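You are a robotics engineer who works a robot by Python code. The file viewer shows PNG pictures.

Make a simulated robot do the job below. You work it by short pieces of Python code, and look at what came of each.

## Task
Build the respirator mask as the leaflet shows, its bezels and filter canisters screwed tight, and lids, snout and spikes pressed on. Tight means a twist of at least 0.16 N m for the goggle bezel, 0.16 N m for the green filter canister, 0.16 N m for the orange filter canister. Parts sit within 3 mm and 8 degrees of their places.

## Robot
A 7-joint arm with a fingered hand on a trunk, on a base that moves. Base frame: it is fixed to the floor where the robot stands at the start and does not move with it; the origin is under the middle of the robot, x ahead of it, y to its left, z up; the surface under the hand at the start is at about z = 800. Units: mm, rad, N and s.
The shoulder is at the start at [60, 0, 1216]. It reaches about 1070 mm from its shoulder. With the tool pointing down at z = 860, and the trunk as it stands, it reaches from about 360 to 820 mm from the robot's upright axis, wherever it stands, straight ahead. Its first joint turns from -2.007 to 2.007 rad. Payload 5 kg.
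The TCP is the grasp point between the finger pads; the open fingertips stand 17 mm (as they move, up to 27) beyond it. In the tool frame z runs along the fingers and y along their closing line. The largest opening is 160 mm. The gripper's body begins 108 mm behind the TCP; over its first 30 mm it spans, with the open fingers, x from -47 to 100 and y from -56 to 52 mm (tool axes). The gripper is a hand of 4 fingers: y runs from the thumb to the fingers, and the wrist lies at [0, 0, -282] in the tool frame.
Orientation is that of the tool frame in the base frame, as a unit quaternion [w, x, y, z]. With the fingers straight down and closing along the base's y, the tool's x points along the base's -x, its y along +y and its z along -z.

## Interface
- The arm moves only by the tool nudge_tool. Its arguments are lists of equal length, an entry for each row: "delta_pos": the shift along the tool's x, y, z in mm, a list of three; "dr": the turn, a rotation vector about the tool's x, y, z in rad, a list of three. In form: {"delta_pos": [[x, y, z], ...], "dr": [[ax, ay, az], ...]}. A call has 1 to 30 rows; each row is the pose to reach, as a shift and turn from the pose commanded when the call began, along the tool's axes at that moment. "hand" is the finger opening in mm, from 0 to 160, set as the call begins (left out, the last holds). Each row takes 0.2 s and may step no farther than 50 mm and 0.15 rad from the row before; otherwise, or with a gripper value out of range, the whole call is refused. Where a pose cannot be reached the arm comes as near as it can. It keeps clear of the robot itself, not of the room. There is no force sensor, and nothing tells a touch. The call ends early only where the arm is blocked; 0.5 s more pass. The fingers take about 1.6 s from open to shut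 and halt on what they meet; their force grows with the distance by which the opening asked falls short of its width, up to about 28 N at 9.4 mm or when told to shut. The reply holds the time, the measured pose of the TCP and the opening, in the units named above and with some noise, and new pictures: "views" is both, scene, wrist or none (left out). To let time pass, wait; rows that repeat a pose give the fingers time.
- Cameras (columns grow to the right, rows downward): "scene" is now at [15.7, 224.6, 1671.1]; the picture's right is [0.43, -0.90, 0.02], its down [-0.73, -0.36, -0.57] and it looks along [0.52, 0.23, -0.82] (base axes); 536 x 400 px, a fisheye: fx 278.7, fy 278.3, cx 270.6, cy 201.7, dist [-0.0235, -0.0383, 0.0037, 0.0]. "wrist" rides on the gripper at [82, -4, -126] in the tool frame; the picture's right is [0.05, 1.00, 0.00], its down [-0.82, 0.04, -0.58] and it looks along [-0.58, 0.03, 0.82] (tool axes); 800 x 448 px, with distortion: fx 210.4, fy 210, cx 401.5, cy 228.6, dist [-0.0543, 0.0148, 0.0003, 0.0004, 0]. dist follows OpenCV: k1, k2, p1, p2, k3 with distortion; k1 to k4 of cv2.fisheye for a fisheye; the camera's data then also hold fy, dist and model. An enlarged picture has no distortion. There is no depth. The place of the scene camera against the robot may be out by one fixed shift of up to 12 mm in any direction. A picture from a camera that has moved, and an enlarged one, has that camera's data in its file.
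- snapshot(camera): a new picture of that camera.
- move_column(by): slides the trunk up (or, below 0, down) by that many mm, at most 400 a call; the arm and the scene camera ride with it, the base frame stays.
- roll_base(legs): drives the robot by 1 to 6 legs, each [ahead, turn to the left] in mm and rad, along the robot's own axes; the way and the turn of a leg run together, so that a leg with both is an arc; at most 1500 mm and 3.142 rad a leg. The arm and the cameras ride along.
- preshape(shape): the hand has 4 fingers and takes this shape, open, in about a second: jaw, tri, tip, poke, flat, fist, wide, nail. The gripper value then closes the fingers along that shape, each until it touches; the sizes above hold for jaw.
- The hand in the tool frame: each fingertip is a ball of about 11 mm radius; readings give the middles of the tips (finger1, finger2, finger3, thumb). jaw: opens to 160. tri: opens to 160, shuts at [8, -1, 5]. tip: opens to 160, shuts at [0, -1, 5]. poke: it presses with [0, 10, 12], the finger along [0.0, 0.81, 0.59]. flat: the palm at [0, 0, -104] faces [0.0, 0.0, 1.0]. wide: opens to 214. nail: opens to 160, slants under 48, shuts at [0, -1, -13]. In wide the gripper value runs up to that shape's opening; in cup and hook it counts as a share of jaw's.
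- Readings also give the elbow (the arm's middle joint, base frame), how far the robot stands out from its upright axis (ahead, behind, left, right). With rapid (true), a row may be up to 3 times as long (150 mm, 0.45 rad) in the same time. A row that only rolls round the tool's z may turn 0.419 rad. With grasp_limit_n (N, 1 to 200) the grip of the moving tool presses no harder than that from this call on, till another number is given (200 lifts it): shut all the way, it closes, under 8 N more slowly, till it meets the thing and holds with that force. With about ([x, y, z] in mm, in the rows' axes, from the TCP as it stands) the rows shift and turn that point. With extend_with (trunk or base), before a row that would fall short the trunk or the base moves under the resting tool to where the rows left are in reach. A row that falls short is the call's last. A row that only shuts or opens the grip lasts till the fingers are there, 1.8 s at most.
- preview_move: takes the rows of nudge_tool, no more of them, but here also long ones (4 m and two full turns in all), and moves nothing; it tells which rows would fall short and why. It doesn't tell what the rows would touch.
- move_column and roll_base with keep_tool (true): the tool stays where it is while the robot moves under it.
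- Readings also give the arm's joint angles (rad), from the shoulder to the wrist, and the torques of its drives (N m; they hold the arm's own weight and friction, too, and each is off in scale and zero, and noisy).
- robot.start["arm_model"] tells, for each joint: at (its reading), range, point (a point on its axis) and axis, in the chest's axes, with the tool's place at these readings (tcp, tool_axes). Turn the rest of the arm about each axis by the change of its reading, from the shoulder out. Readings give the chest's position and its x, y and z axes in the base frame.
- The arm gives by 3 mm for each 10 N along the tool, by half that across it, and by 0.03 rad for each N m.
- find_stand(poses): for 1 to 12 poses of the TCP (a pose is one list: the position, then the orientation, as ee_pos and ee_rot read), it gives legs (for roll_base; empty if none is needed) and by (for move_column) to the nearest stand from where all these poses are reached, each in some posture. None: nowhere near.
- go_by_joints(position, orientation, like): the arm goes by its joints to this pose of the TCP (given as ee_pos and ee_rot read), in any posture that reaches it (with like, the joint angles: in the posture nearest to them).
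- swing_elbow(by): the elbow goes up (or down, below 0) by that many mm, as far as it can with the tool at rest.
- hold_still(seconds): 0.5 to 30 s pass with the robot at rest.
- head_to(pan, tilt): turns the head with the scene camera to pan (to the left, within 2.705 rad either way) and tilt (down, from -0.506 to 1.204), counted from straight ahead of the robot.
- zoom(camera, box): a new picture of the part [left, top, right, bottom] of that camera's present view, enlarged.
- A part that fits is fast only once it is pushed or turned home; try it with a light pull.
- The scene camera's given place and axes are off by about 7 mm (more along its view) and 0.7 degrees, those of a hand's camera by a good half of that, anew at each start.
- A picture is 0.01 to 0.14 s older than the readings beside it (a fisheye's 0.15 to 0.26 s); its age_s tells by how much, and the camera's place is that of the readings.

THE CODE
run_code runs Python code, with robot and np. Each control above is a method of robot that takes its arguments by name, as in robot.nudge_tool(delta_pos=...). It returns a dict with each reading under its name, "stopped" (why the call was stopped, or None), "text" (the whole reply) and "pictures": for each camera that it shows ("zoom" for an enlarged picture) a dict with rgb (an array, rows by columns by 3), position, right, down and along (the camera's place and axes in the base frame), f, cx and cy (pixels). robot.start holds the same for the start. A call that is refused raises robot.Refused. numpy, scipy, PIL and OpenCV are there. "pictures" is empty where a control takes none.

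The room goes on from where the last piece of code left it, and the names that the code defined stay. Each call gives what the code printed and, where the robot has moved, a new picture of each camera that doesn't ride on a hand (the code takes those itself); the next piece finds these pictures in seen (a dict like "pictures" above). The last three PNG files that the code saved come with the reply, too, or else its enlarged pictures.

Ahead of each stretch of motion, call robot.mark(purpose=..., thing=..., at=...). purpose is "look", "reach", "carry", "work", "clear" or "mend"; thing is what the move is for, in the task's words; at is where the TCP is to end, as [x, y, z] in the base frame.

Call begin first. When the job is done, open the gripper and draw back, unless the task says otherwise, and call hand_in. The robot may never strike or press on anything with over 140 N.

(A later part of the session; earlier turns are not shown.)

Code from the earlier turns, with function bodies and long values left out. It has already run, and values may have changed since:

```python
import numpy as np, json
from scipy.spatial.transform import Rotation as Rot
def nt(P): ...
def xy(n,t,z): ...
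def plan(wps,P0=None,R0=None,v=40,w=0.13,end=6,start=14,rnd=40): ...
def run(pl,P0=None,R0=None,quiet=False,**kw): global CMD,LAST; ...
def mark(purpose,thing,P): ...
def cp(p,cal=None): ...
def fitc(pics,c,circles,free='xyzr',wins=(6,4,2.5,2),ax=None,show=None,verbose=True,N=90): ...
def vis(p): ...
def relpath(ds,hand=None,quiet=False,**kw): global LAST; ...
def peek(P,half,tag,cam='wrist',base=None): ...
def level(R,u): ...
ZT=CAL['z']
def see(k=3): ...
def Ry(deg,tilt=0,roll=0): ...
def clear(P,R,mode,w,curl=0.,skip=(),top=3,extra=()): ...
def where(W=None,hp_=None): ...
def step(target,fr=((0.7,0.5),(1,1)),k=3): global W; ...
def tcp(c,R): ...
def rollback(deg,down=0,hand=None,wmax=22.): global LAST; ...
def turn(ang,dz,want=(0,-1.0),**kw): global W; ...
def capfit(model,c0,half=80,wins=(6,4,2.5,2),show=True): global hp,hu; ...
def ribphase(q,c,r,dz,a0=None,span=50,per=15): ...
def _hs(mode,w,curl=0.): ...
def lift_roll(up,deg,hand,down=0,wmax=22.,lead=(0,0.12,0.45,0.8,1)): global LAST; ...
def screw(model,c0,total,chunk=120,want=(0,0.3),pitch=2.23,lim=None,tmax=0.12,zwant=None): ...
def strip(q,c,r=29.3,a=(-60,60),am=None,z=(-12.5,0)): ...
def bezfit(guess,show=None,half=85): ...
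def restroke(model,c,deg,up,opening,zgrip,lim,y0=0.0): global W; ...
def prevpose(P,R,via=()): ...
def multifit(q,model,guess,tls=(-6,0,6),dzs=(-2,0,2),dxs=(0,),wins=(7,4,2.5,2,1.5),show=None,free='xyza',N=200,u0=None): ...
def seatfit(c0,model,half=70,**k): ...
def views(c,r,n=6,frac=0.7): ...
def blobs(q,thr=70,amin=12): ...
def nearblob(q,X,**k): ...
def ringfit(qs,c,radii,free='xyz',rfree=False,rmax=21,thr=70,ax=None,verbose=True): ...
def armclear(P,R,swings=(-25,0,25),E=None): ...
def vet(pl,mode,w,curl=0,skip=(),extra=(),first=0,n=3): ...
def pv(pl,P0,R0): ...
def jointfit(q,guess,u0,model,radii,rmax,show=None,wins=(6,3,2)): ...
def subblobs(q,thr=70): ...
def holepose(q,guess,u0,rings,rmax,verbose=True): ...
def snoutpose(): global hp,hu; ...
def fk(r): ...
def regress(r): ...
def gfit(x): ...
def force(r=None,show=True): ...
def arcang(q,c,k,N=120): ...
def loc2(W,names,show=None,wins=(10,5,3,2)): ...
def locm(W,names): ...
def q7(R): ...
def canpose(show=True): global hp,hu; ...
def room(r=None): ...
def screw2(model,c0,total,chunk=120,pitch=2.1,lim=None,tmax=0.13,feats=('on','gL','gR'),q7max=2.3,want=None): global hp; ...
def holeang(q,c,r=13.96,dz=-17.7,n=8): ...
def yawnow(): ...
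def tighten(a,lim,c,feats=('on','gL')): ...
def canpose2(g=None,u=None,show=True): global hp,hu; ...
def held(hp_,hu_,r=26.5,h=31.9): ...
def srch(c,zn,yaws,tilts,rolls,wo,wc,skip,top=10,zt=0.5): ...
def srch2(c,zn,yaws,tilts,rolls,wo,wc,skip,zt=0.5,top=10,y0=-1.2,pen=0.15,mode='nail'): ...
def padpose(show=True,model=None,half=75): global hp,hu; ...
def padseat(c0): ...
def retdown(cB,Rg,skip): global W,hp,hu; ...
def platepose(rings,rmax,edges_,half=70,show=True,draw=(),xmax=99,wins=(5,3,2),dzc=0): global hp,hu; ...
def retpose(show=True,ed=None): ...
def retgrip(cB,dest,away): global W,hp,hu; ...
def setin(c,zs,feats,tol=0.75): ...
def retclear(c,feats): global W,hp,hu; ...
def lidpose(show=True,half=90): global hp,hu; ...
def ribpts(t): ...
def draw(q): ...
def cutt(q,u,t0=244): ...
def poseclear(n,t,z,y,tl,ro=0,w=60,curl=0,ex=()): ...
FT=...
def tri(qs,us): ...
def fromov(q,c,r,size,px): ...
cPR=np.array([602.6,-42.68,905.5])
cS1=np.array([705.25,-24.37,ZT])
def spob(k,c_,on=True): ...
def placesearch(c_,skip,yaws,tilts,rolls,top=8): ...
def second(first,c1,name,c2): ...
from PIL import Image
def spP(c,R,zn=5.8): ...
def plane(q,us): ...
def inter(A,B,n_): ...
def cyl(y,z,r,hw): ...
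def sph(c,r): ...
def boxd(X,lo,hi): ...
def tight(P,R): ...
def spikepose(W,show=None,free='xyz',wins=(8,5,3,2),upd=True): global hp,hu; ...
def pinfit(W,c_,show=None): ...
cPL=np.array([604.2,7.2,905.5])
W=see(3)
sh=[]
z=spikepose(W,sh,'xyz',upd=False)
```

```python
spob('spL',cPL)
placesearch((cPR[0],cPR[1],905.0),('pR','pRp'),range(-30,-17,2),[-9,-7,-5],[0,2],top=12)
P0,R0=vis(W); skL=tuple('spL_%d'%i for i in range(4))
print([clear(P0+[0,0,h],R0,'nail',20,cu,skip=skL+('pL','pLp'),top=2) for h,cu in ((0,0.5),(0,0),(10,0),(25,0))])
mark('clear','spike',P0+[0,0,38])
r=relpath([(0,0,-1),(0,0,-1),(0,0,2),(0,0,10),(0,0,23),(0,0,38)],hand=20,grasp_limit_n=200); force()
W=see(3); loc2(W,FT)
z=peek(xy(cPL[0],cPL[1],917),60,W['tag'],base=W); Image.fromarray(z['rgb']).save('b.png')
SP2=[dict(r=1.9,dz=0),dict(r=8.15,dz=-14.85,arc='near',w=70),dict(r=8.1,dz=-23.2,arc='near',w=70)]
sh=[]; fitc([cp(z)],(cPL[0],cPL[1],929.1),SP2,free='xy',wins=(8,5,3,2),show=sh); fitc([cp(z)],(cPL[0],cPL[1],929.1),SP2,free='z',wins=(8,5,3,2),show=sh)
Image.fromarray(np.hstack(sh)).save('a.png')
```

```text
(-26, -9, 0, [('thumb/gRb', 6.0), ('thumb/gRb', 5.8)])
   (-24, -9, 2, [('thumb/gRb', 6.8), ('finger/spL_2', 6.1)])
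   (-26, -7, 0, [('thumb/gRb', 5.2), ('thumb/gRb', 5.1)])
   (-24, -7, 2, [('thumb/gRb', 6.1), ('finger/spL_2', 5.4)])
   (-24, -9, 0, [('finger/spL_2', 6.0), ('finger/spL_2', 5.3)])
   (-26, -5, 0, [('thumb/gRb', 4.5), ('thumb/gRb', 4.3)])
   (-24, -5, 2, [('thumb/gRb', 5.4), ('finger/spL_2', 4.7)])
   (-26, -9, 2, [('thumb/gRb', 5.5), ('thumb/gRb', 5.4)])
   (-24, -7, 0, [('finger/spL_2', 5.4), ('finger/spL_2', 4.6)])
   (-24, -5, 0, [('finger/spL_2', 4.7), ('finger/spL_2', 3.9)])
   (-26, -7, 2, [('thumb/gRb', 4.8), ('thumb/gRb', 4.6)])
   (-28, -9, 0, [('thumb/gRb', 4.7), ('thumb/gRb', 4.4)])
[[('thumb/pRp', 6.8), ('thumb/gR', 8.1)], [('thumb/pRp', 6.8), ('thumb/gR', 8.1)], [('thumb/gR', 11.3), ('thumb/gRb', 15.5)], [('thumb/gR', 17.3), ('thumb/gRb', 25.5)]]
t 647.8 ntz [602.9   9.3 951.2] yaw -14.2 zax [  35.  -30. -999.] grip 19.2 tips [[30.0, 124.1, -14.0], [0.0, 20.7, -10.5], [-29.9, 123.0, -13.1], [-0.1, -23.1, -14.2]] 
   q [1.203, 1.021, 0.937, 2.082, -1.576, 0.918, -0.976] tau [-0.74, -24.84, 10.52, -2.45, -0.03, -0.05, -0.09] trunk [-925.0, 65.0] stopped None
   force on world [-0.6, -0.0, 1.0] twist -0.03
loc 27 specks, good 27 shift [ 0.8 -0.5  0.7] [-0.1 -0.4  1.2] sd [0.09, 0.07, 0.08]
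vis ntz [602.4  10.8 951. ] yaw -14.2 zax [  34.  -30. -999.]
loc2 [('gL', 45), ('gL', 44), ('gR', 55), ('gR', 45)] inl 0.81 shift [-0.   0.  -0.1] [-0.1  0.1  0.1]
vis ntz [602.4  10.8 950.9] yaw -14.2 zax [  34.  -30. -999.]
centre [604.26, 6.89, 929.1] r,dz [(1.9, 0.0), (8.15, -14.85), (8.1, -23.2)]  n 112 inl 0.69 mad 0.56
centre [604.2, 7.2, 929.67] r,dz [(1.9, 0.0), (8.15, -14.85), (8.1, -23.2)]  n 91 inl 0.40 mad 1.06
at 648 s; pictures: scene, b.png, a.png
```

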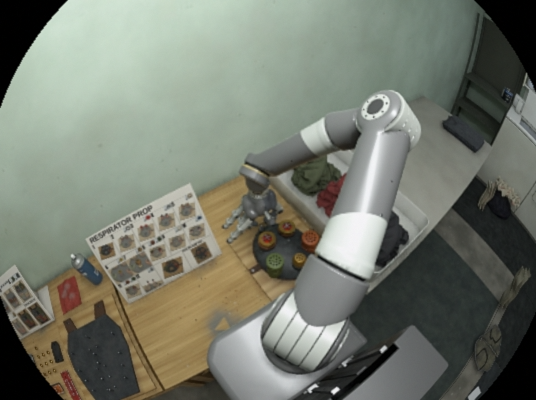

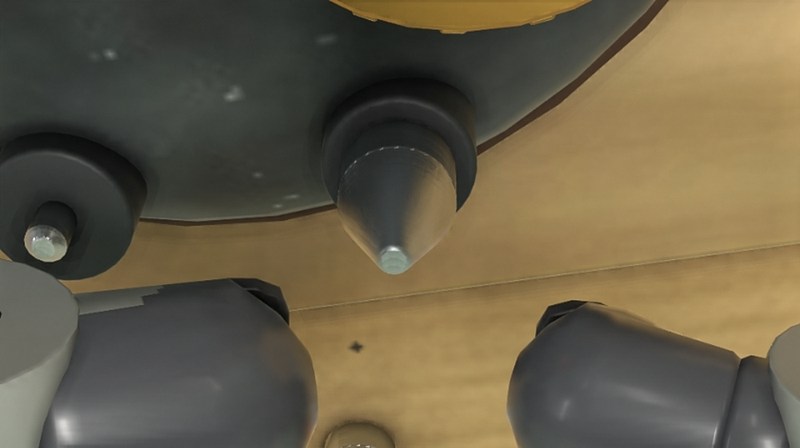

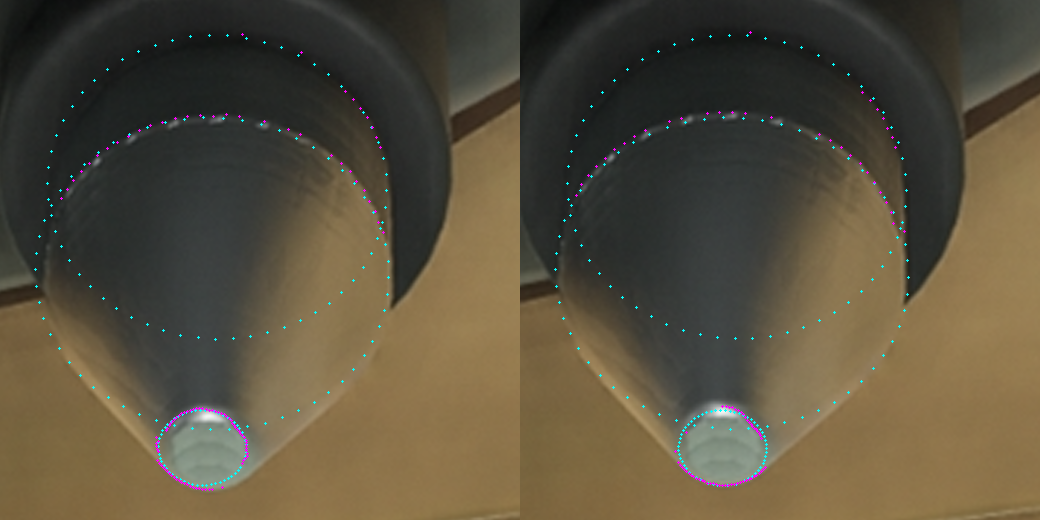

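```python
a,b=pinfit(W,cPR); 
z=peek(xy(cS1[0],cS1[1],ZT+12),60,W['tag'],base=W)
spob('s1',cS1,False)
RS1=Ry(-25,-8,1); 
def spP2(c,R,zn): return xy(c[0],c[1],c[2]+zn+5)-R@np.array([0,-1.2,1.5-5])
PS1=spP2(cS1,RS1,5.3); print(nt(PS1), RS1.T@(xy(*cS1)-PS1))
P0,R0=vis(W)
pl=plan([(xy(660,-4,958),Ry(-18,-2,-1)),(PS1+[0,0,75],RS1),(PS1+[0,0,10],RS1)],P0,R0,v=30,w=0.1,start=12,end=4,rnd=35)
m=vet(pl,'nail',20,0); ok=pv(pl,P0,R0); print(clear(PS1,RS1,'nail',20,0,top=4))
if ok and m>6:
    mark('reach','spike',PS1)
    r=run(pl,P0,R0); force(); W=see(3); P,R=vis(W)
    z=peek(xy(cS1[0],cS1[1],ZT+12),70,W['tag'],base=W); Image.fromarray(z['rgb']).save('b.png')
    sh=[]; c,_,_=fitc([cp(z)],(cS1[0],cS1[1],ZT+23.6),SP2,free='xy',wins=(8,5,3,2),show=sh); Image.fromarray(sh[0]).save('a.png')
    print('off',nt(P-PS1),np.degrees(Rot.from_matrix(RS1.T@R).as_rotvec()))
```

```text
centre [602.75, -42.7, 913.55] r,dz [(2.95, -1.3)]  n 89 inl 1.00 mad 0.20
centre [602.47, -42.61, 913.55] r,dz [(10.58, -8.05)]  n 51 inl 0.86 mad 0.19
[705.3 -23.  845.4] [-1.4 -1.4  6.7]
10 rows [(('spare/table', 19.2), 9), (('spare/table', 22.9), 8), (('thumbnail/spL_3', 23.2), 0)] arm/leaflet 155.7
every row is in reach
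[('spare/table', 9.2), ('thumb/board', 16.4), ('sparenail/table', 17.5), ('thumbnail/board', 35.3)]
t 650.2 ntz [707.7 -24.4 855.9] yaw -25.0 zax [-121.   70. -990.] grip 19.1 tips [[29.5, 125.3, -15.0], [0.0, 20.7, -10.5], [-29.9, 123.0, -13.1], [0.5, -22.0, -13.7]] 
   q [0.934, 1.367, 0.834, 1.426, -1.391, 1.176, -1.276] tau [-0.63, -32.85, 11.41, -3.15, 0.01, 0.13, -0.05] trunk [-925.0, 65.0] stopped None
   force on world [-0.1, -0.7, 1.4] twist -0.00
loc 14 specks, good 14 shift [-0.6 -0.2 -0.4] [-0.8  0.1 -0.9] sd [0.09, 0.1, 0.1]
vis ntz [708.2 -24.2 855.9] yaw -24.9 zax [-119.   70. -990.]
centre [705.78, -24.42, 862.18] r,dz [(1.9, 0.0), (8.15, -14.85), (8.1, -23.2)]  n 117 inl 0.65 mad 0.52
off [ 2.9 -1.1 10.4] [ 0.3 -0.1 -0.2]
at 650 s; pictures: scene, b.png, a.png
```

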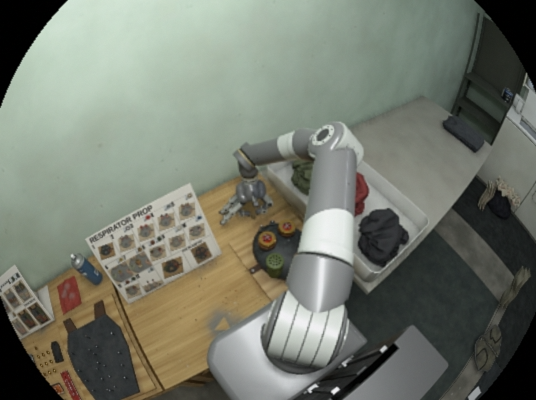

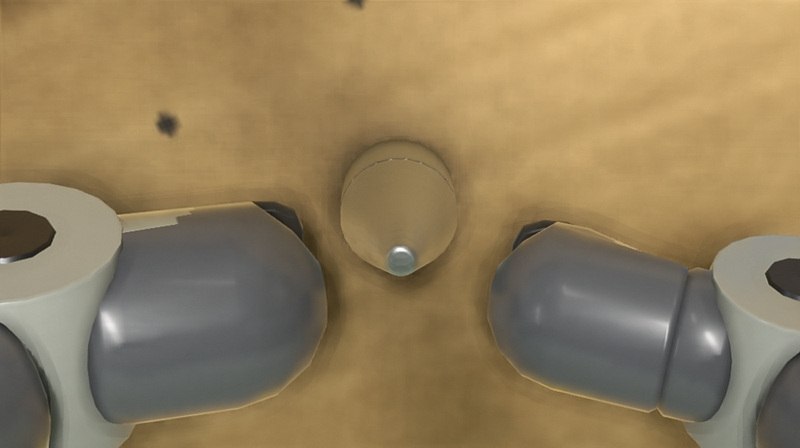

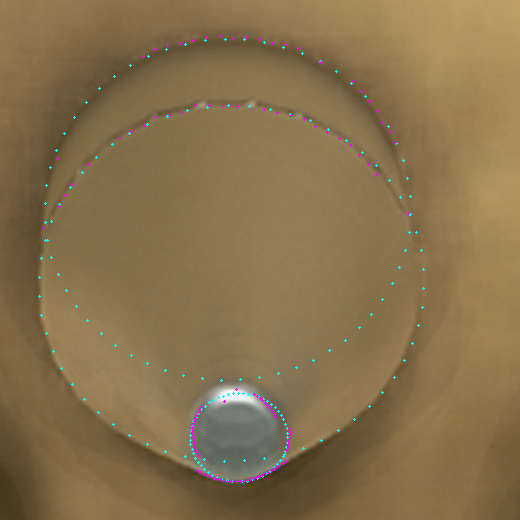

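```python
cS1=np.array([705.6,-24.35,ZT]); cPR=np.array([602.68,-42.68,905.5]); PS1=spP2(cS1,RS1,5.1)
d=nt(PS1-P); r=relpath([d*[0.6,0.6,0.5],d*[0.85,0.85,0.85],d*[0.85,0.85,1]]); force()
W=see(3); P,R=vis(W); print('off',nt(P-PS1),'base in tool',R.T@(xy(*cS1)-P))
z=peek(xy(cS1[0],cS1[1],ZT+12),70,W['tag'],base=W); Image.fromarray(z['rgb']).save('b.png')
```

```text
t 650.9 ntz [705.  -23.3 847.5] yaw -24.9 zax [-121.   70. -990.] grip 19.1 tips [[29.5, 125.3, -15.0], [0.0, 20.7, -10.5], [-29.9, 123.0, -13.1], [0.5, -22.0, -13.7]] 
   q [0.932, 1.379, 0.826, 1.426, -1.395, 1.159, -1.265] tau [-0.59, -33.36, 11.5, -2.98, 0.02, 0.15, -0.04] trunk [-925.0, 65.0] stopped None
   force on world [-0.1, -0.7, 2.1] twist 0.00
loc 14 specks, good 14 shift [ 0.5 -2.4 -0.4] [1.1 0.5 0. ] sd [0.09, 0.09, 0.1]
vis ntz [705.3 -23.2 846.3] yaw -24.9 zax [-119.   70. -990.]
off [-0.4 -0.2  1.1] base in tool [-1.8 -1.   7.5]
at 651 s; pictures: scene, b.png
```

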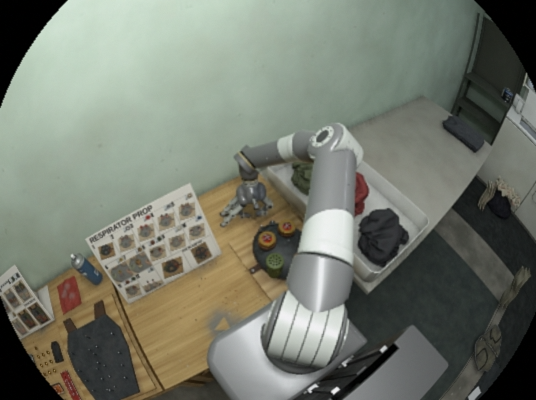

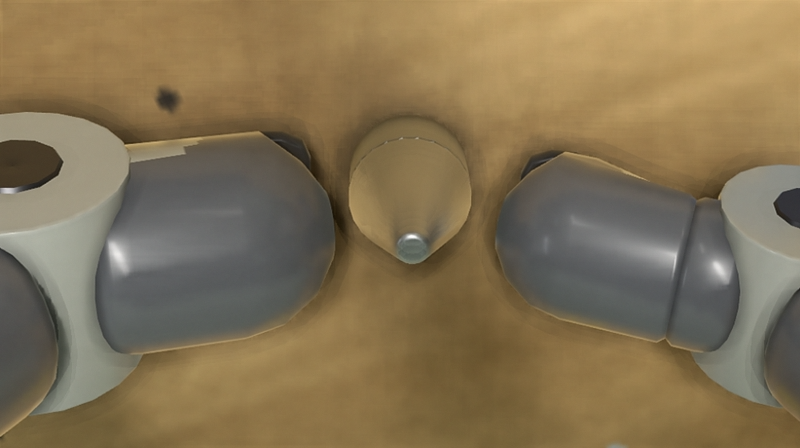

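```python
r=relpath([(0.4,0,-1.2)]*5,hand=0,grasp_limit_n=6); force()
W=see(3); P,R=vis(W); print('off',nt(P-PS1),'base in tool',R.T@(xy(*cS1)-P))
z=peek(xy(cS1[0],cS1[1],ZT+12),70,W['tag'],base=W); Image.fromarray(z['rgb']).save('b.png')
sh=[]; c,_,_=fitc([cp(z)],(cS1[0],cS1[1],ZT+23.6),SP2,free='xy',wins=(8,5,3,2),show=sh); fitc([cp(z)],c,SP2,free='xya',wins=(8,5,3,2),show=sh); Image.fromarray(np.hstack(sh)).save('a.png')
hp=R.T@(xy(c[0],c[1],ZT)-P); hu=R.T@np.array([0,0,1.]); print(hp.round(2).tolist(),hu.round(3).tolist())
```

```text
t 652.4 ntz [705.3 -23.1 847. ] yaw -25.0 zax [-113.   74. -991.] grip 7.4 tips [[29.8, 112.6, -5.3], [0.8, 12.5, -12.2], [-30.7, 112.6, -4.9], [0.3, -17.4, -13.7]] 
   q [0.935, 1.381, 0.827, 1.426, -1.393, 1.154, -1.267] tau [-0.25, -32.18, 10.28, -2.86, -0.17, 0.31, -0.03] trunk [-925.0, 65.0] stopped None
   force on world [-1.0, -1.4, 0.1] twist 0.01
loc 14 specks, good 14 shift [ 0.2 -1.  -0.2] [-0.2  0.4  0.3] sd [0.09, 0.09, 0.1]
vis ntz [705.6 -23.  845.6] yaw -24.8 zax [-116.   73. -991.]
off [-0.1  0.   0.4] base in tool [-1.6 -1.4  6.9]
centre [705.85, -25.5, 862.18] r,dz [(1.9, 0.0), (8.15, -14.85), (8.1, -23.2)]  n 109 inl 0.60 mad 0.60
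centre [705.64, -26.05, 862.18] r,dz [(1.9, 0.0), (8.15, -14.85), (8.1, -23.2)] tilt deg [-0.6 -1.7] n 125 inl 0.74 mad 0.30
[-2.27, -2.31, 6.77] [0.135, 0.018, -0.991]
at 652 s; pictures: scene, b.png, a.png
```

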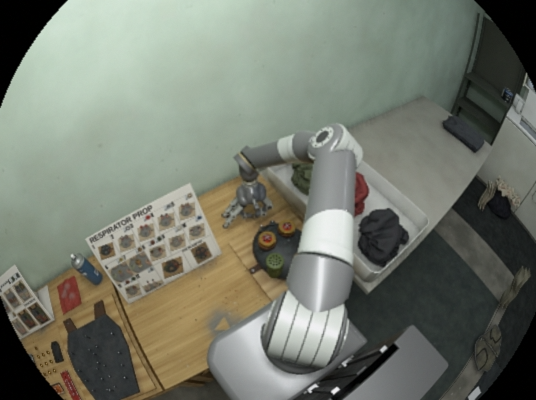

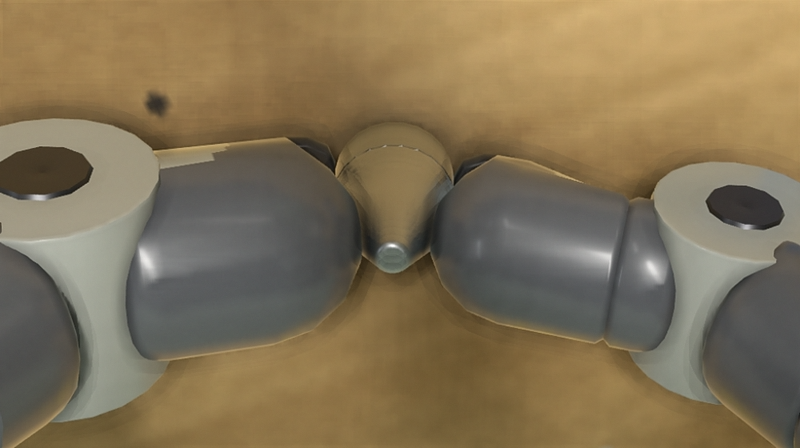

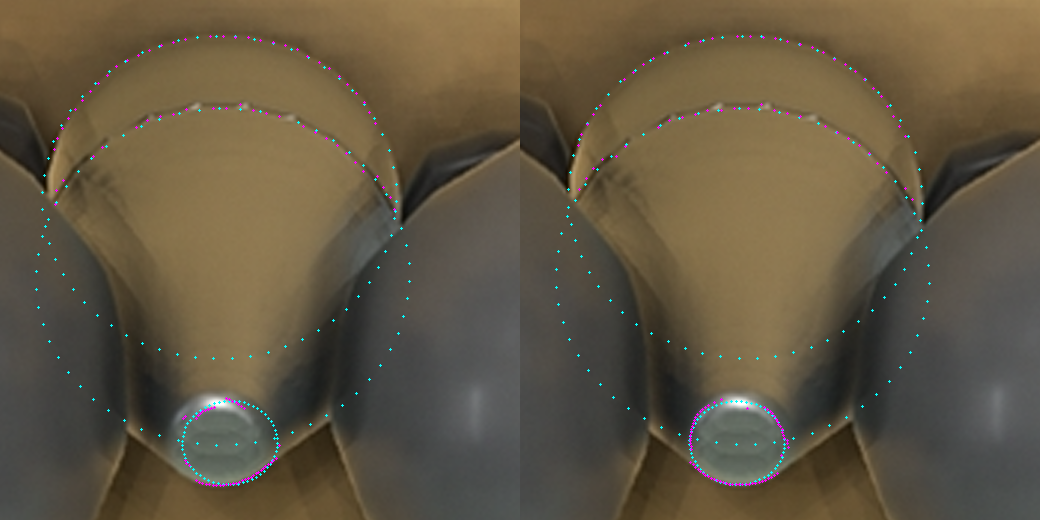

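```python
mark('carry','spike',xy(cPR[0],cPR[1],912))
r=relpath([(0,0,3),(0,0,9),(0,0,17),(0,0,28),(-1,0,42)]); force()
W=see(3); P,R=vis(W)
sh=[]; z=spikepose(W,sh,'xya',upd=True); spikepose(W,sh,'xyza',upd=False); Image.fromarray(np.hstack(sh)).save('a.png'); Image.fromarray(z['rgb']).save('b.png')
```

```text
t 653.9 ntz [703.2 -23.4 887.2] yaw -25.0 zax [-118.   72. -990.] grip 7.4 tips [[29.3, 94.6, 3.8], [0.8, 12.5, -12.2], [-30.4, 100.7, 1.5], [0.3, -17.4, -13.7]] 
   q [0.96, 1.316, 0.864, 1.477, -1.388, 1.203, -1.272] tau [-1.58, -32.27, 11.73, -3.51, 0.15, 0.15, -0.07] trunk [-925.0, 65.0] stopped None
   force on world [0.1, -0.1, 1.3] twist -0.01
loc 18 specks, good 18 shift [ 0.2 -1.4  0.4] [ 0.4 -1.1  0.5] sd [0.07, 0.05, 0.08]
vis ntz [704.3 -22.9 887.8] yaw -24.9 zax [-118.   69. -991.]
centre [704.44, -25.92, 904.39] r,dz [(1.9, 0.0), (8.15, -14.85), (8.1, -23.2)] tilt deg [-1.1 -1.3] n 114 inl 0.73 mad 0.38
hp [-2.49, -2.1, 6.74] hu [0.143, -0.015, -0.99]
centre [701.64, -24.93, 909.69] r,dz [(1.9, 0.0), (8.15, -14.85), (8.1, -23.2)] tilt deg [-2.8 -1.5] n 117 inl 0.74 mad 0.45
hp [0.56, -1.91, 1.78] hu [0.169, -0.032, -0.985]
at 654 s; pictures: scene, a.png, b.png
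```

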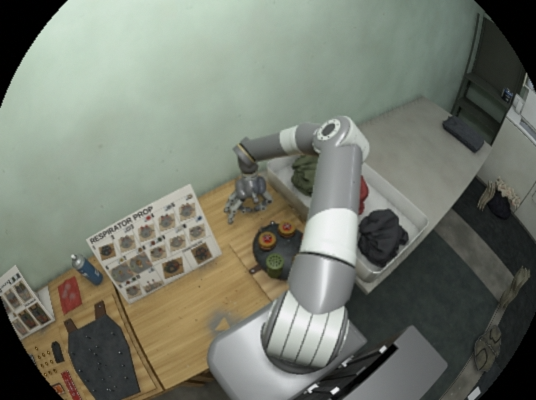

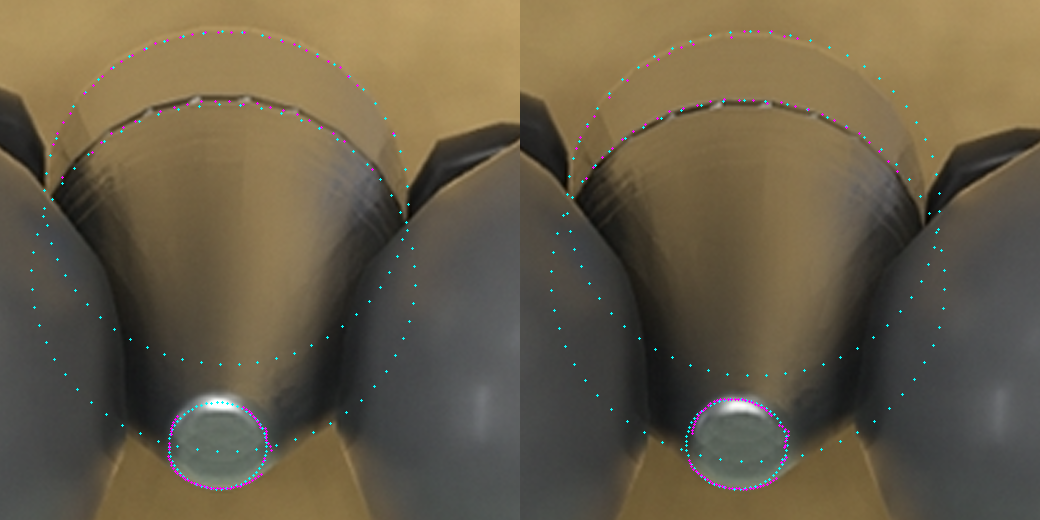

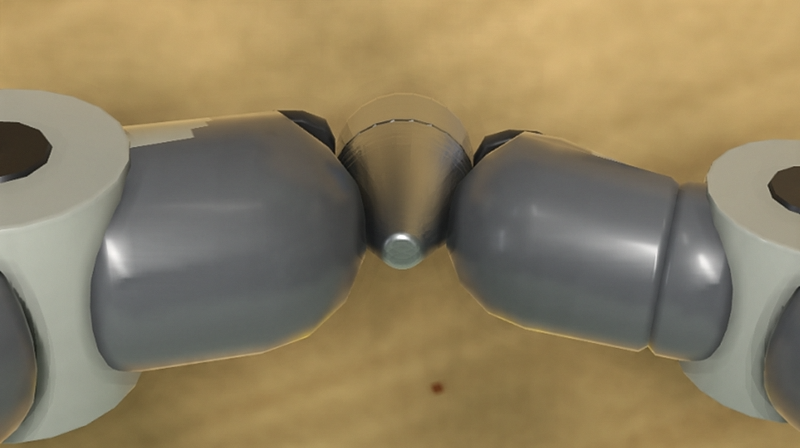

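```python
hp=np.array([-2.25,-2.1,6.75]); hu=np.array([0.14,-0.005,-0.99]); hu/=np.linalg.norm(hu)
best=[]
for y in range(-30,-18,1):
    Rr=level(Ry(y,-8,1),hu); Pp=tcp((cPR[0],cPR[1],904.5),Rr)
    a=clear(Pp,Rr,'nail',8,1,skip=('pR','pRp'),top=2); b=clear(Pp,Rr,'nail',18,0.3,skip=('pR','pRp'),top=2); best.append((min(a[0][1],b[0][1]),y)); print(y,a,b)
yb=max(best)[1]; RR=level(Ry(yb,-8,1),hu); P0,R0=vis(W)
A=tcp((cPR[0],cPR[1],925.0),RR)
pl=plan([(xy(692,-26,962),Ry(-25,-8,1)),(A+xy(8,0,42),RR),(A+[0,0,18],RR),(A,RR)],P0,R0,v=30,w=0.11,start=12,end=5,rnd=30)
ex=[('held',hp+4*hu,9)]
m=vet(pl,'nail',8,1,extra=ex); ok=pv(pl,P0,R0)
if ok and m>4:
    mark('carry','spike',tcp(cPR,RR))
    r=run(pl,P0,R0); W=see(3); loc2(W,FT); print(where()-cPR)
    z=peek(xy(cPR[0],cPR[1],920),110,W['tag'],base=W); Image.fromarray(z['rgb']).save('b.png')
    sh=[]; a,b=pinfit(W,cPR,sh); spikepose(W,sh,'xya',upd=False); Image.fromarray(np.hstack(sh)).save('a.png')
```

```text
-30 [('thumb/gRb', 2.0), ('thumb/gR', 4.2)] [('thumb/gRb', 1.5), ('thumb/gR', 3.6)]
-29 [('thumb/gRb', 2.6), ('thumb/gR', 4.9)] [('thumb/gRb', 2.2), ('thumb/gR', 4.4)]
-28 [('thumb/gRb', 3.3), ('thumb/gR', 5.5)] [('thumb/gRb', 2.9), ('thumb/gR', 5.1)]
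-27 [('thumb/gRb', 3.9), ('thumb/gR', 6.2)] [('thumb/gRb', 3.6), ('thumb/gR', 5.8)]
-26 [('thumb/gRb', 4.5), ('finger/spL_2', 5.8)] [('thumb/gRb', 4.3), ('finger/spL_2', 5.4)]
-25 [('thumb/gRb', 5.1), ('finger/spL_2', 5.2)] [('finger/spL_2', 4.6), ('thumb/gRb', 5.0)]
-24 [('finger/spL_2', 4.6), ('finger/spL_1', 5.2)] [('finger/spL_2', 4.0), ('finger/spL_3', 4.4)]
-23 [('finger/spL_2', 4.0), ('finger/spL_3', 4.6)] [('finger/spL_2', 3.3), ('finger/spL_3', 3.7)]
-22 [('finger/spL_2', 3.4), ('finger/spL_3', 4.0)] [('finger/spL_2', 2.6), ('finger/spL_3', 2.9)]
-21 [('finger/spL_2', 2.8), ('finger/spL_3', 3.3)] [('finger/spL_2', 1.9), ('finger/spL_3', 2.2)]
-20 [('finger/spL_2', 2.2), ('finger/spL_3', 2.7)] [('finger/spL_2', 1.2), ('finger/spL_3', 1.4)]
-19 [('finger/spL_2', 1.6), ('finger/spL_3', 2.1)] [('finger/spL_2', 0.6), ('finger/spL_3', 0.7)]
10 rows [(('held/pRp', 6.4), 9), (('held/pRp', 11.1), 8), (('thumb/gR', 16.4), 7)] arm/leaflet 166.3
every row is in reach
t 656.3 ntz [602.1 -41.7 932.3] yaw -25.3 zax [-133.   65. -989.] grip 7.4 tips [[29.3, 94.6, 3.8], [0.8, 12.5, -12.2], [-30.5, 94.8, 4.4], [0.3, -17.4, -13.7]] 
   q [1.189, 1.136, 0.894, 1.813, -1.389, 1.136, -1.21] tau [-0.87, -29.22, 11.65, -2.91, 0.02, 0.28, -0.03] trunk [-925.0, 65.0] stopped None
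loc 15 specks, good 15 shift [ 0.7  0.6 -0.3] [ 2.1  0.6 -0.8] sd [0.15, 0.08, 0.1]
vis ntz [602.3 -41.  931.4] yaw -25.2 zax [-134.   65. -989.]
loc2 [('gL', 50), ('gL', 46), ('gR', 59), ('gR', 43)] inl 0.61 shift [ 0.1 -0.1  0. ] [ 0.3 -0.   0.1]
vis ntz [602.4 -41.1 931.4] yaw -25.2 zax [-134.   65. -989.]
[-0.1 -0.8 18.9]
centre [602.42, -43.0, 913.55] r,dz [(2.95, -1.3)]  n 19 inl 0.79 mad 0.43
centre [602.72, -42.97, 913.55] r,dz [(10.52, -8.05)]  n 52 inl 0.88 mad 0.30
centre [602.91, -44.0, 948.02] r,dz [(1.9, 0.0), (8.15, -14.85), (8.1, -23.2)] tilt deg [ 0.9 -1.1] n 95 inl 0.76 mad 0.40
hp [-2.22, -2.19, 6.75] hu [0.126, -0.008, -0.992]
at 656 s; pictures: scene, b.png, a.png
```

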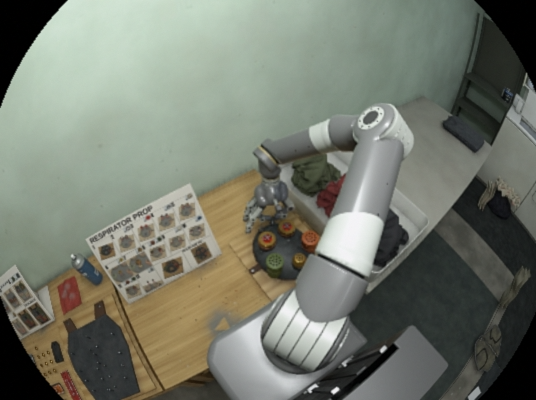

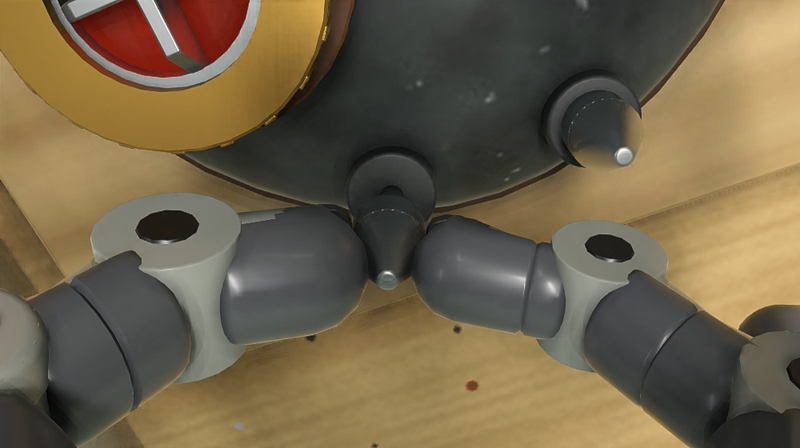

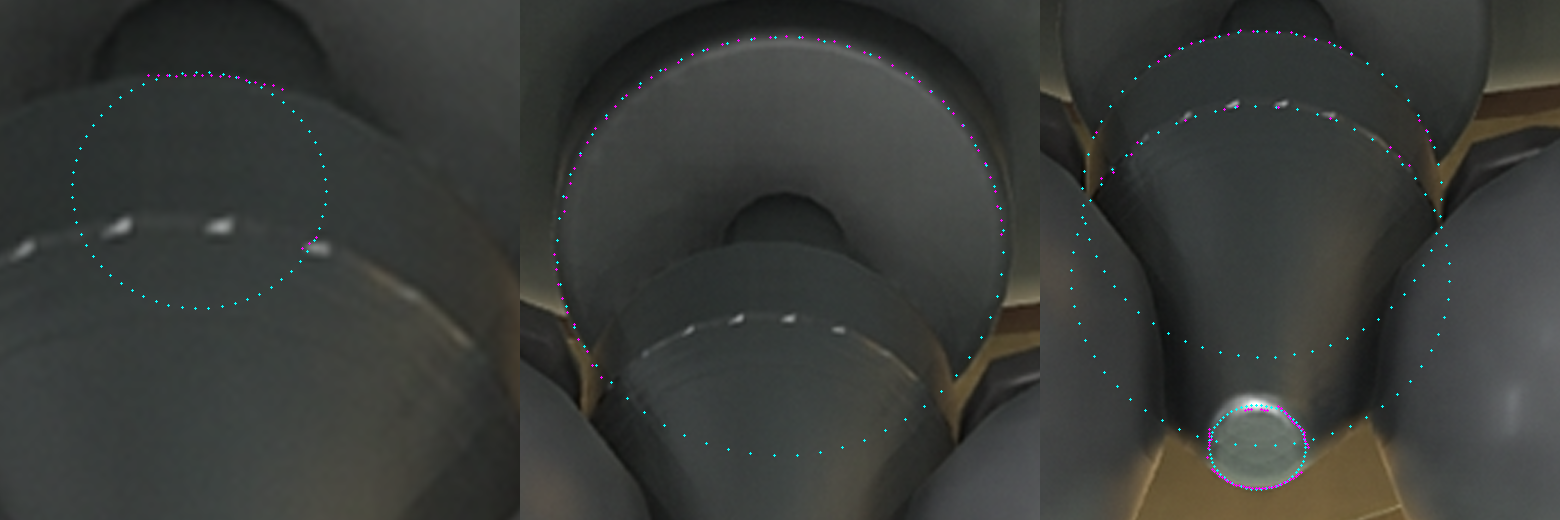

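```python
off=step((cPR[0],cPR[1],915.8),fr=((0.6,0.5),(0.85,0.85),(0.85,1))); loc2(W,FT); off=where()-cPR; print(off); force()
if np.hypot(*off[:2])>0.8:
    r=relpath([(-0.78*off[0],-0.78*off[1],min(0,9.6-off[2]))]); W=see(3); loc2(W,FT); off=where()-cPR; print(off); force()
z=peek(xy(cPR[0],cPR[1],918),110,W['tag'],base=W); Image.fromarray(z['rgb']).save('b.png')
```

```text
t 657.3 ntz [601.8 -41.  921.1] yaw -25.3 zax [-131.   66. -989.] grip 7.4 tips [[29.3, 94.6, 3.8], [0.8, 12.5, -12.2], [-30.5, 94.8, 4.4], [0.3, -17.4, -13.7]] 
   q [1.178, 1.152, 0.88, 1.808, -1.396, 1.122, -1.199] tau [-1.28, -28.44, 11.29, -3.07, 0.03, 0.13, -0.03] trunk [-925.0, 65.0] stopped None
loc 16 specks, good 16 shift [ 0.4 -0.6  1.1] [1.7 1.2 0. ] sd [0.13, 0.07, 0.08]
vis ntz [602.6 -40.3 922. ] yaw -25.3 zax [-132.   65. -989.]
   held point [602.86, -42.75, 914.97] off [0.18, -0.07, -0.83]
loc2 [('gL', 50), ('gL', 39), ('gR', 59), ('gR', 44)] inl 0.72 shift [ 0.1 -0.1 -0.3] [ 0.1 -0.   0.2]
vis ntz [602.7 -40.4 921.7] yaw -25.2 zax [-132.   65. -989.]
[ 0.2 -0.1  9.2]
   force on world [0.2, -0.4, 0.8] twist 0.02
at 657 s; pictures: scene, b.png
```

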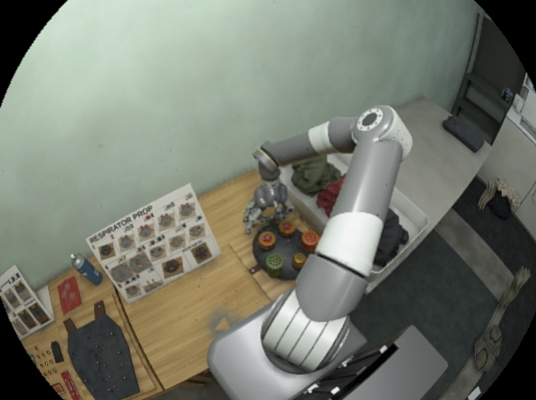

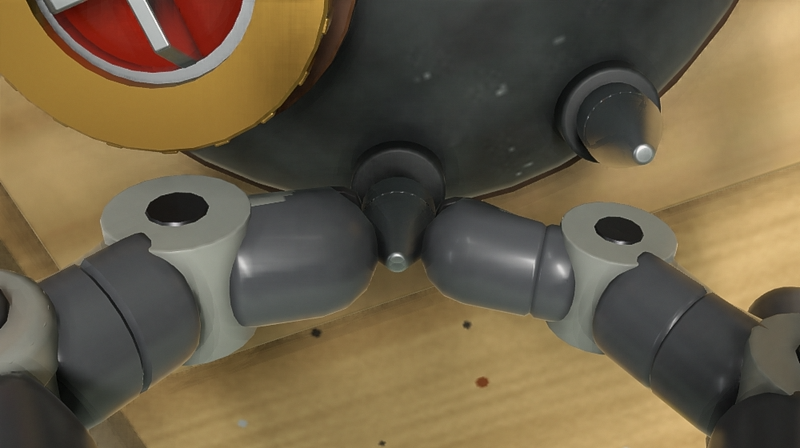

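```python
mark('work','spike',tcp(cPR,RR))
r=relpath([(-0.1,0,-2),(-0.2,0,-4),(-0.2,0,-6),(-0.2,0,-7.6)]); force()
W=see(3); loc2(W,FT); print(where()-cPR)
sh=[]; spikepose(W,sh,'xy',upd=False); spikepose(W,sh,'xya',upd=False); Image.fromarray(np.hstack(sh)).save('a.png')
z=peek(xy(cPR[0],cPR[1],918),110,W['tag'],base=W); Image.fromarray(z['rgb']).save('b.png')
```

```text
t 658.4 ntz [602.9 -39.4 915.2] yaw -25.3 zax [-133.   65. -989.] grip 7.4 tips [[29.3, 94.6, 3.8], [0.8, 12.5, -12.2], [-30.5, 94.8, 4.4], [0.3, -17.4, -13.7]] 
   q [1.171, 1.162, 0.869, 1.801, -1.401, 1.112, -1.19] tau [-1.38, -29.1, 11.32, -2.89, 0.1, 0.1, -0.04] trunk [-925.0, 65.0] stopped None
   force on world [0.3, -0.2, 1.3] twist 0.01
loc 17 specks, good 17 shift [-0.4  0.1 -0.2] [0.5 0.6 0.2] sd [0.09, 0.06, 0.05]
vis ntz [603.3 -40.  914.9] yaw -25.3 zax [-133.   65. -989.]
loc2 [('gL', 50), ('gL', 33), ('gR', 57), ('gR', 44)] inl 0.79 shift [ 0.  -0.1 -0.3] [0.1 0.  0.2]
vis ntz [603.3 -40.1 914.6] yaw -25.3 zax [-133.   65. -989.]
[0.9 0.2 2.1]
centre [603.6, -43.19, 931.2] r,dz [(1.9, 0.0), (8.15, -14.85), (8.1, -23.2)]  n 105 inl 0.55 mad 0.62
hp [-2.41, -2.53, 6.73] hu [0.14, -0.005, -0.99]
centre [603.82, -43.09, 931.2] r,dz [(1.9, 0.0), (8.15, -14.85), (8.1, -23.2)] tilt deg [ 0.9 -1.2] n 97 inl 0.72 mad 0.32
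hp [-2.21, -2.22, 6.75] hu [0.125, -0.01, -0.992]
at 658 s; pictures: scene, a.png, b.png
```

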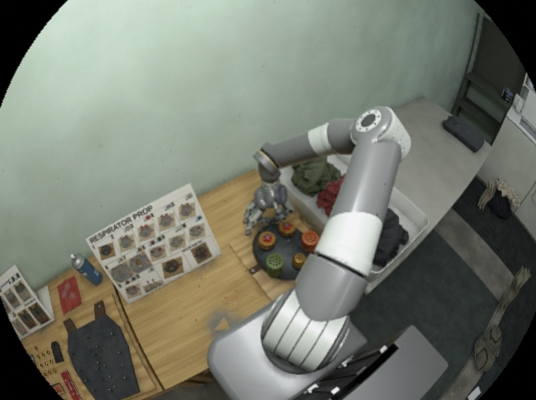

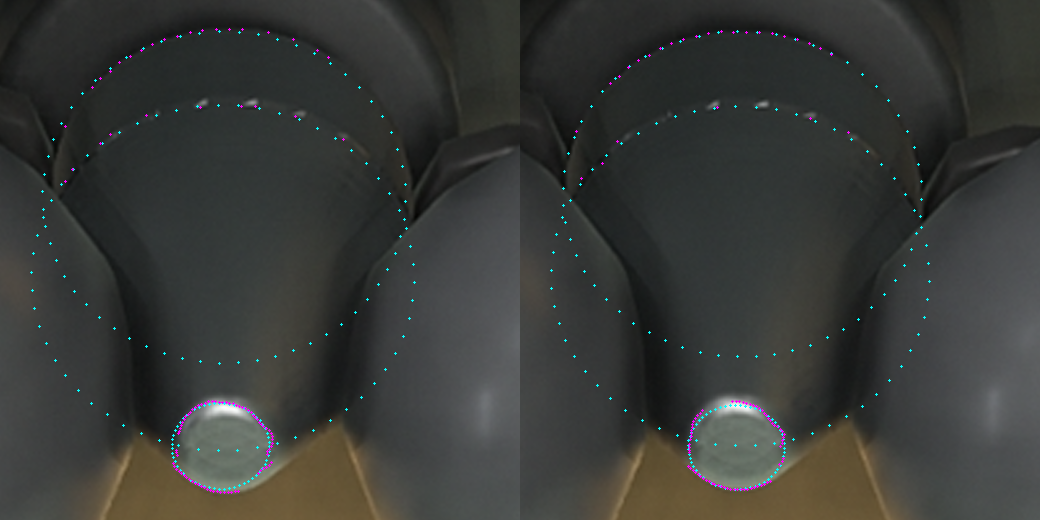

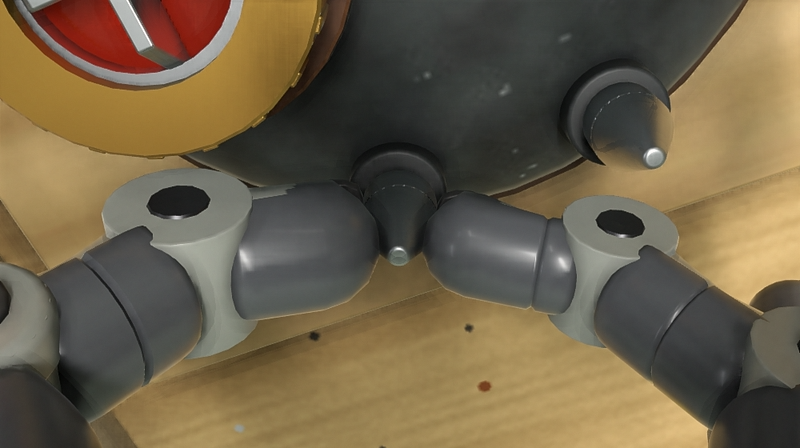

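```python
r=relpath([(-0.5,0,-1.5),(-0.6,0,-3),(-0.7,0,-4.8),(-0.8,0.05,-6.6),(-0.9,0.1,-8.4),(-0.95,0.1,-9.8),(-0.95,0.1,-10.2)],hand=0,grasp_limit_n=16); force()
W=see(3); loc2(W,FT); print(where()-cPR)
sh=[]; spikepose(W,sh,'xyz',upd=False); Image.fromarray(np.hstack(sh)).save('a.png')
z=peek(xy(cPR[0],cPR[1],918),110,W['tag'],base=W); Image.fromarray(z['rgb']).save('b.png')
```

```text
t 660.0 ntz [602.4 -40.  911.1] yaw -25.4 zax [-125.   60. -990.] grip 7.7 tips [[29.7, 95.6, 4.1], [0.9, 13.3, -12.1], [-30.6, 95.2, 4.9], [0.3, -17.4, -13.7]] 
   q [1.166, 1.166, 0.86, 1.803, -1.408, 1.098, -1.176] tau [-1.45, -21.25, 6.75, -0.75, 0.0, -0.69, -0.13] trunk [-925.0, 65.0] stopped None
   force on world [0.7, 1.2, -16.2] twist -0.06
loc 15 specks, good 15 shift [ 0.6  0.1 -0.3] [-1.   1.6 -0.4] sd [0.13, 0.07, 0.08]
vis ntz [602.7 -40.2 911. ] yaw -25.3 zax [-127.   59. -990.]
loc2 [('gL', 51), ('gL', 33), ('gR', 58), ('gR', 45)] inl 0.81 shift [ 0.  -0.1 -0.3] [0.1 0.  0.1]
vis ntz [602.7 -40.3 910.7] yaw -25.3 zax [-127.   59. -990.]
[ 0.3 -0.1 -1.8]
centre [602.65, -42.55, 928.99] r,dz [(1.9, 0.0), (8.15, -14.85), (8.1, -23.2)]  n 109 inl 0.68 mad 0.42
hp [-1.66, -1.95, 5.14] hu [0.14, -0.005, -0.99]
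at 660 s; pictures: scene, a.png, b.png
```

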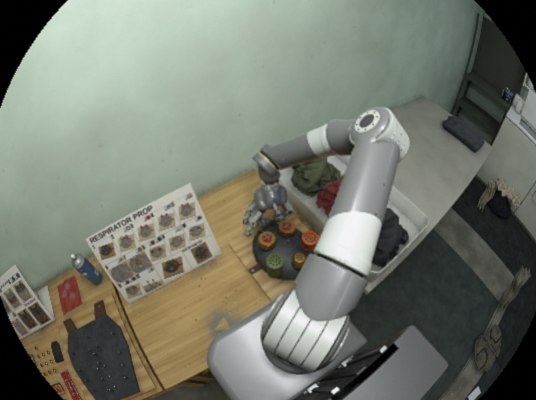

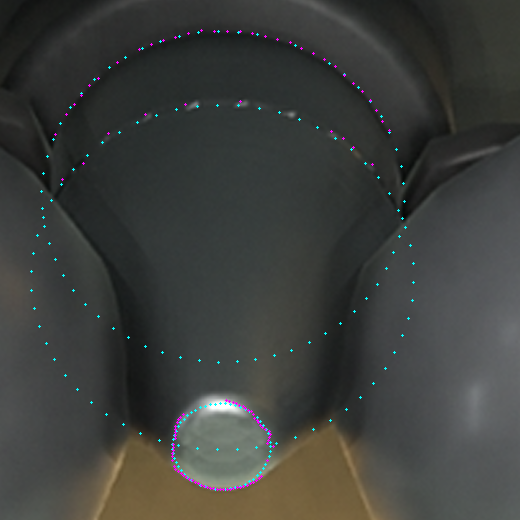

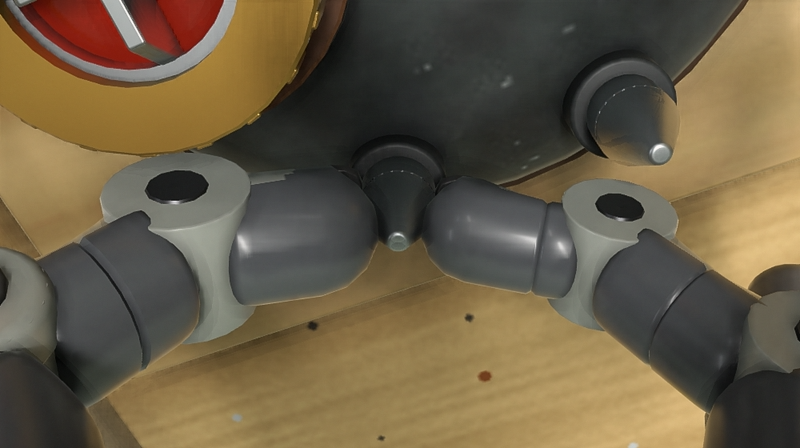

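```python
r=relpath([(0.2,0,3.5),(0.4,-0.1,7),(0.6,-0.2,9.3),(0.6,-0.2,10.3)],hand=0,grasp_limit_n=10); F,_=force()
W=see(3); loc2(W,FT); print(where()-cPR)
sh=[]; z=spikepose(W,sh,'xyz',upd=False); fitc([cp(z)],(602.65,-42.55,929.0),SP2,free='xy',wins=(8,5,3,2),show=sh); Image.fromarray(np.hstack(sh)).save('a.png')
z=peek(xy(cPR[0],cPR[1],918),110,W['tag'],base=W); Image.fromarray(z['rgb']).save('b.png')
```

```text
t 661.1 ntz [602.  -41.2 913.2] yaw -25.3 zax [-130.   63. -990.] grip 4.8 tips [[30.4, 94.1, 4.8], [-0.2, 13.3, -10.6], [-30.3, 94.4, 5.6], [0.2, -17.9, -13.3]] 
   q [1.173, 1.164, 0.871, 1.805, -1.408, 1.112, -1.185] tau [-1.35, -30.16, 12.5, -3.27, 0.29, 0.44, -0.08] trunk [-925.0, 65.0] stopped None
   force on world [-0.4, -0.0, 5.8] twist -0.01
loc 16 specks, good 16 shift [-0.2 -1.  -0.9] [0.8 0.3 0. ] sd [0.09, 0.06, 0.05]
vis ntz [603.2 -40.3 912.9] yaw -25.3 zax [-130.   62. -989.]
loc2 [('gL', 52), ('gL', 32), ('gR', 58), ('gR', 44)] inl 0.83 shift [ 0.  -0.1 -0.3] [0.1 0.  0.2]
vis ntz [603.2 -40.4 912.5] yaw -25.2 zax [-131.   62. -989.]
[ 0.8 -0.1  0. ]
centre [603.12, -43.09, 928.62] r,dz [(1.9, 0.0), (8.15, -14.85), (8.1, -23.2)]  n 99 inl 0.72 mad 0.40
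hp [-2.05, -2.35, 7.3] hu [0.14, -0.005, -0.99]
centre [602.95, -42.94, 929.0] r,dz [(1.9, 0.0), (8.15, -14.85), (8.1, -23.2)]  n 108 inl 0.65 mad 0.50
at 661 s; pictures: scene, a.png, b.png
```

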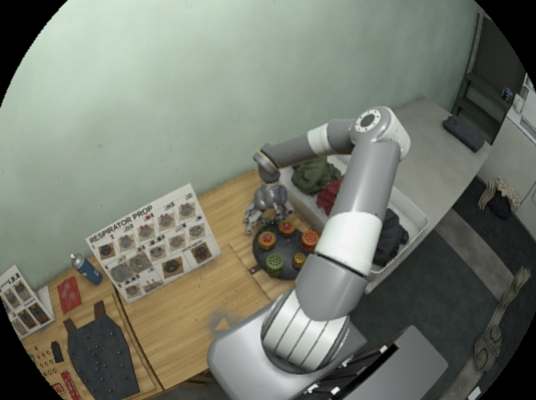

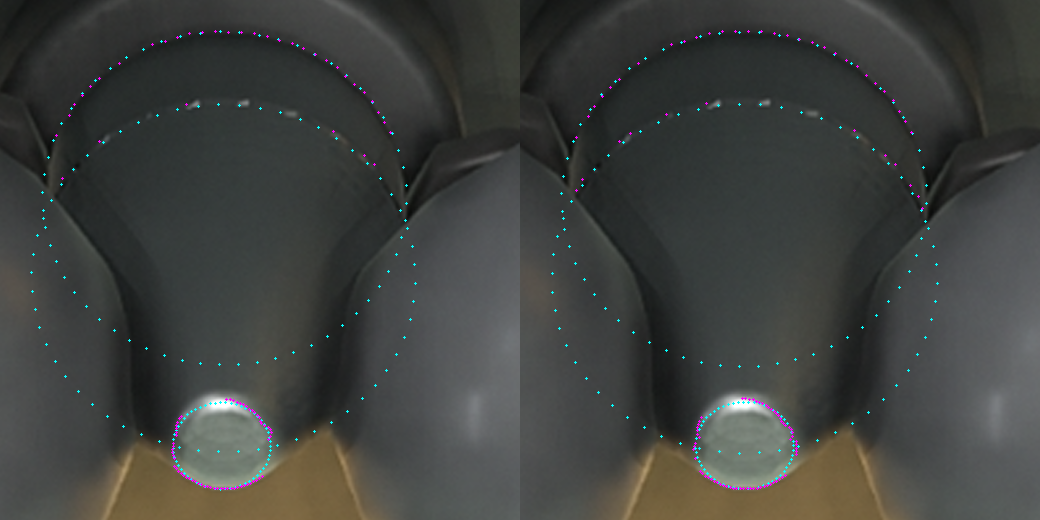

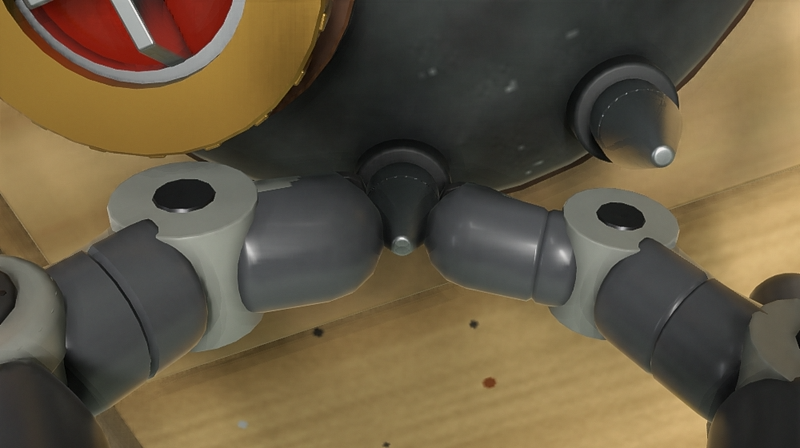

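```python
P0,R0=vis(W); PF=xy(535,-60,1085); RF=Ry(-25,-10,0)
print([clear(P0+xy(h*0.15,0,h),R0,'nail',17,cu,skip=('pR','pRp'),top=2) for h,cu in ((0,0.5),(0,0),(10,0),(25,0),(50,0))])
mark('clear','spike',PF)
r=relpath([(0,0,-1),(0,0,-1),(0.4,-0.2,2),(1.5,-0.7,10),(3,-1.5,24),(4,-2,42),(4,-2,62)],hand=17,grasp_limit_n=200); force()
W=see(3); loc2(W,FT); spob('spR',cPR)
z=peek(xy(603.4,-18,917),110,W['tag'],base=W); Image.fromarray(z['rgb']).save('b.png'); WB=W
sh=[]
for c_ in (cPL,cPR):
    zz=peek(xy(c_[0],c_[1],917),67,W['tag'],base=W); fitc([cp(zz)],(c_[0],c_[1],929.1),SP2,free='xy',wins=(8,5,3,2),show=sh)
Image.fromarray(np.hstack(sh)).save('a.png')
P0,R0=vis(W); pl=plan([(P0+xy(-10,-4,50),R0),(PF,RF)],P0,R0,v=36,w=0.1,start=18,end=8)
print(vet(pl,'nail',17,0),vet(pl,'nail',100,0,first=1),vet(pl,'nail',140,0,first=2)); pv(pl,P0,R0)
```

```text
[[('thumb/gRb', 6.0), ('finger/spL_2', 6.1)], [('thumb/gRb', 6.0), ('finger/spL_2', 6.1)], [('thumb/gR', 9.5), ('thumb/gRb', 11.4)], [('thumb/gR', 15.3), ('finger/spL_3', 22.8)], [('thumb/gR', 33.5), ('thumbnail/gR', 37.5)]]
t 662.9 ntz [606.9 -41.3 976.6] yaw -25.4 zax [-128.   63. -990.] grip 17.3 tips [[29.3, 124.7, -14.9], [0.0, 18.1, -12.5], [-30.0, 120.3, -12.2], [0.0, -21.3, -13.8]] 
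   q [1.211, 1.059, 0.948, 1.829, -1.337, 1.194, -1.255] tau [-1.05, -28.01, 11.14, -3.66, 0.17, 0.31, -0.11] trunk [-925.0, 65.0] stopped None
   force on world [-0.7, -0.1, 1.3] twist -0.04
loc 24 specks, good 24 shift [-0.5 -1.4 -0.4] [-0.2 -0.2 -0.9] sd [0.15, 0.12, 0.12]
vis ntz [607.4 -40.7 976.9] yaw -25.3 zax [-129.   61. -990.]
loc2 [('gL', 21), ('gL', 47), ('gR', 59), ('gR', 43)] inl 0.78 shift [-0.  -0.1  0.2] [0.1 0.  0.1]
vis ntz [607.4 -40.7 977.1] yaw -25.3 zax [-129.   61. -990.]
centre [604.47, 6.9, 929.1] r,dz [(1.9, 0.0), (8.15, -14.85), (8.1, -23.2)]  n 95 inl 0.60 mad 0.64
centre [602.97, -43.03, 929.1] r,dz [(1.9, 0.0), (8.15, -14.85), (8.1, -23.2)]  n 107 inl 0.79 mad 0.38
6 rows [(('thumbnail/gR', 54.9), 0), (('thumbnail/gR', 81.6), 1), (('thumbnail/gRx', 102.3), 2)] arm/leaflet 258.4
6 rows [(('thumb/gR', 69.6), 1), (('fingernail/gL', 93.6), 2), (('fingernail/gLx', 107.1), 3)] arm/leaflet 258.4
6 rows [(('finger/gL', 97.0), 2), (('thumb/olidon', 107.9), 3), (('thumb/olidon', 114.2), 4)] arm/leaflet 258.4
54.9 69.6 97.0
every row is in reach
at 663 s; pictures: scene, b.png, a.png
```

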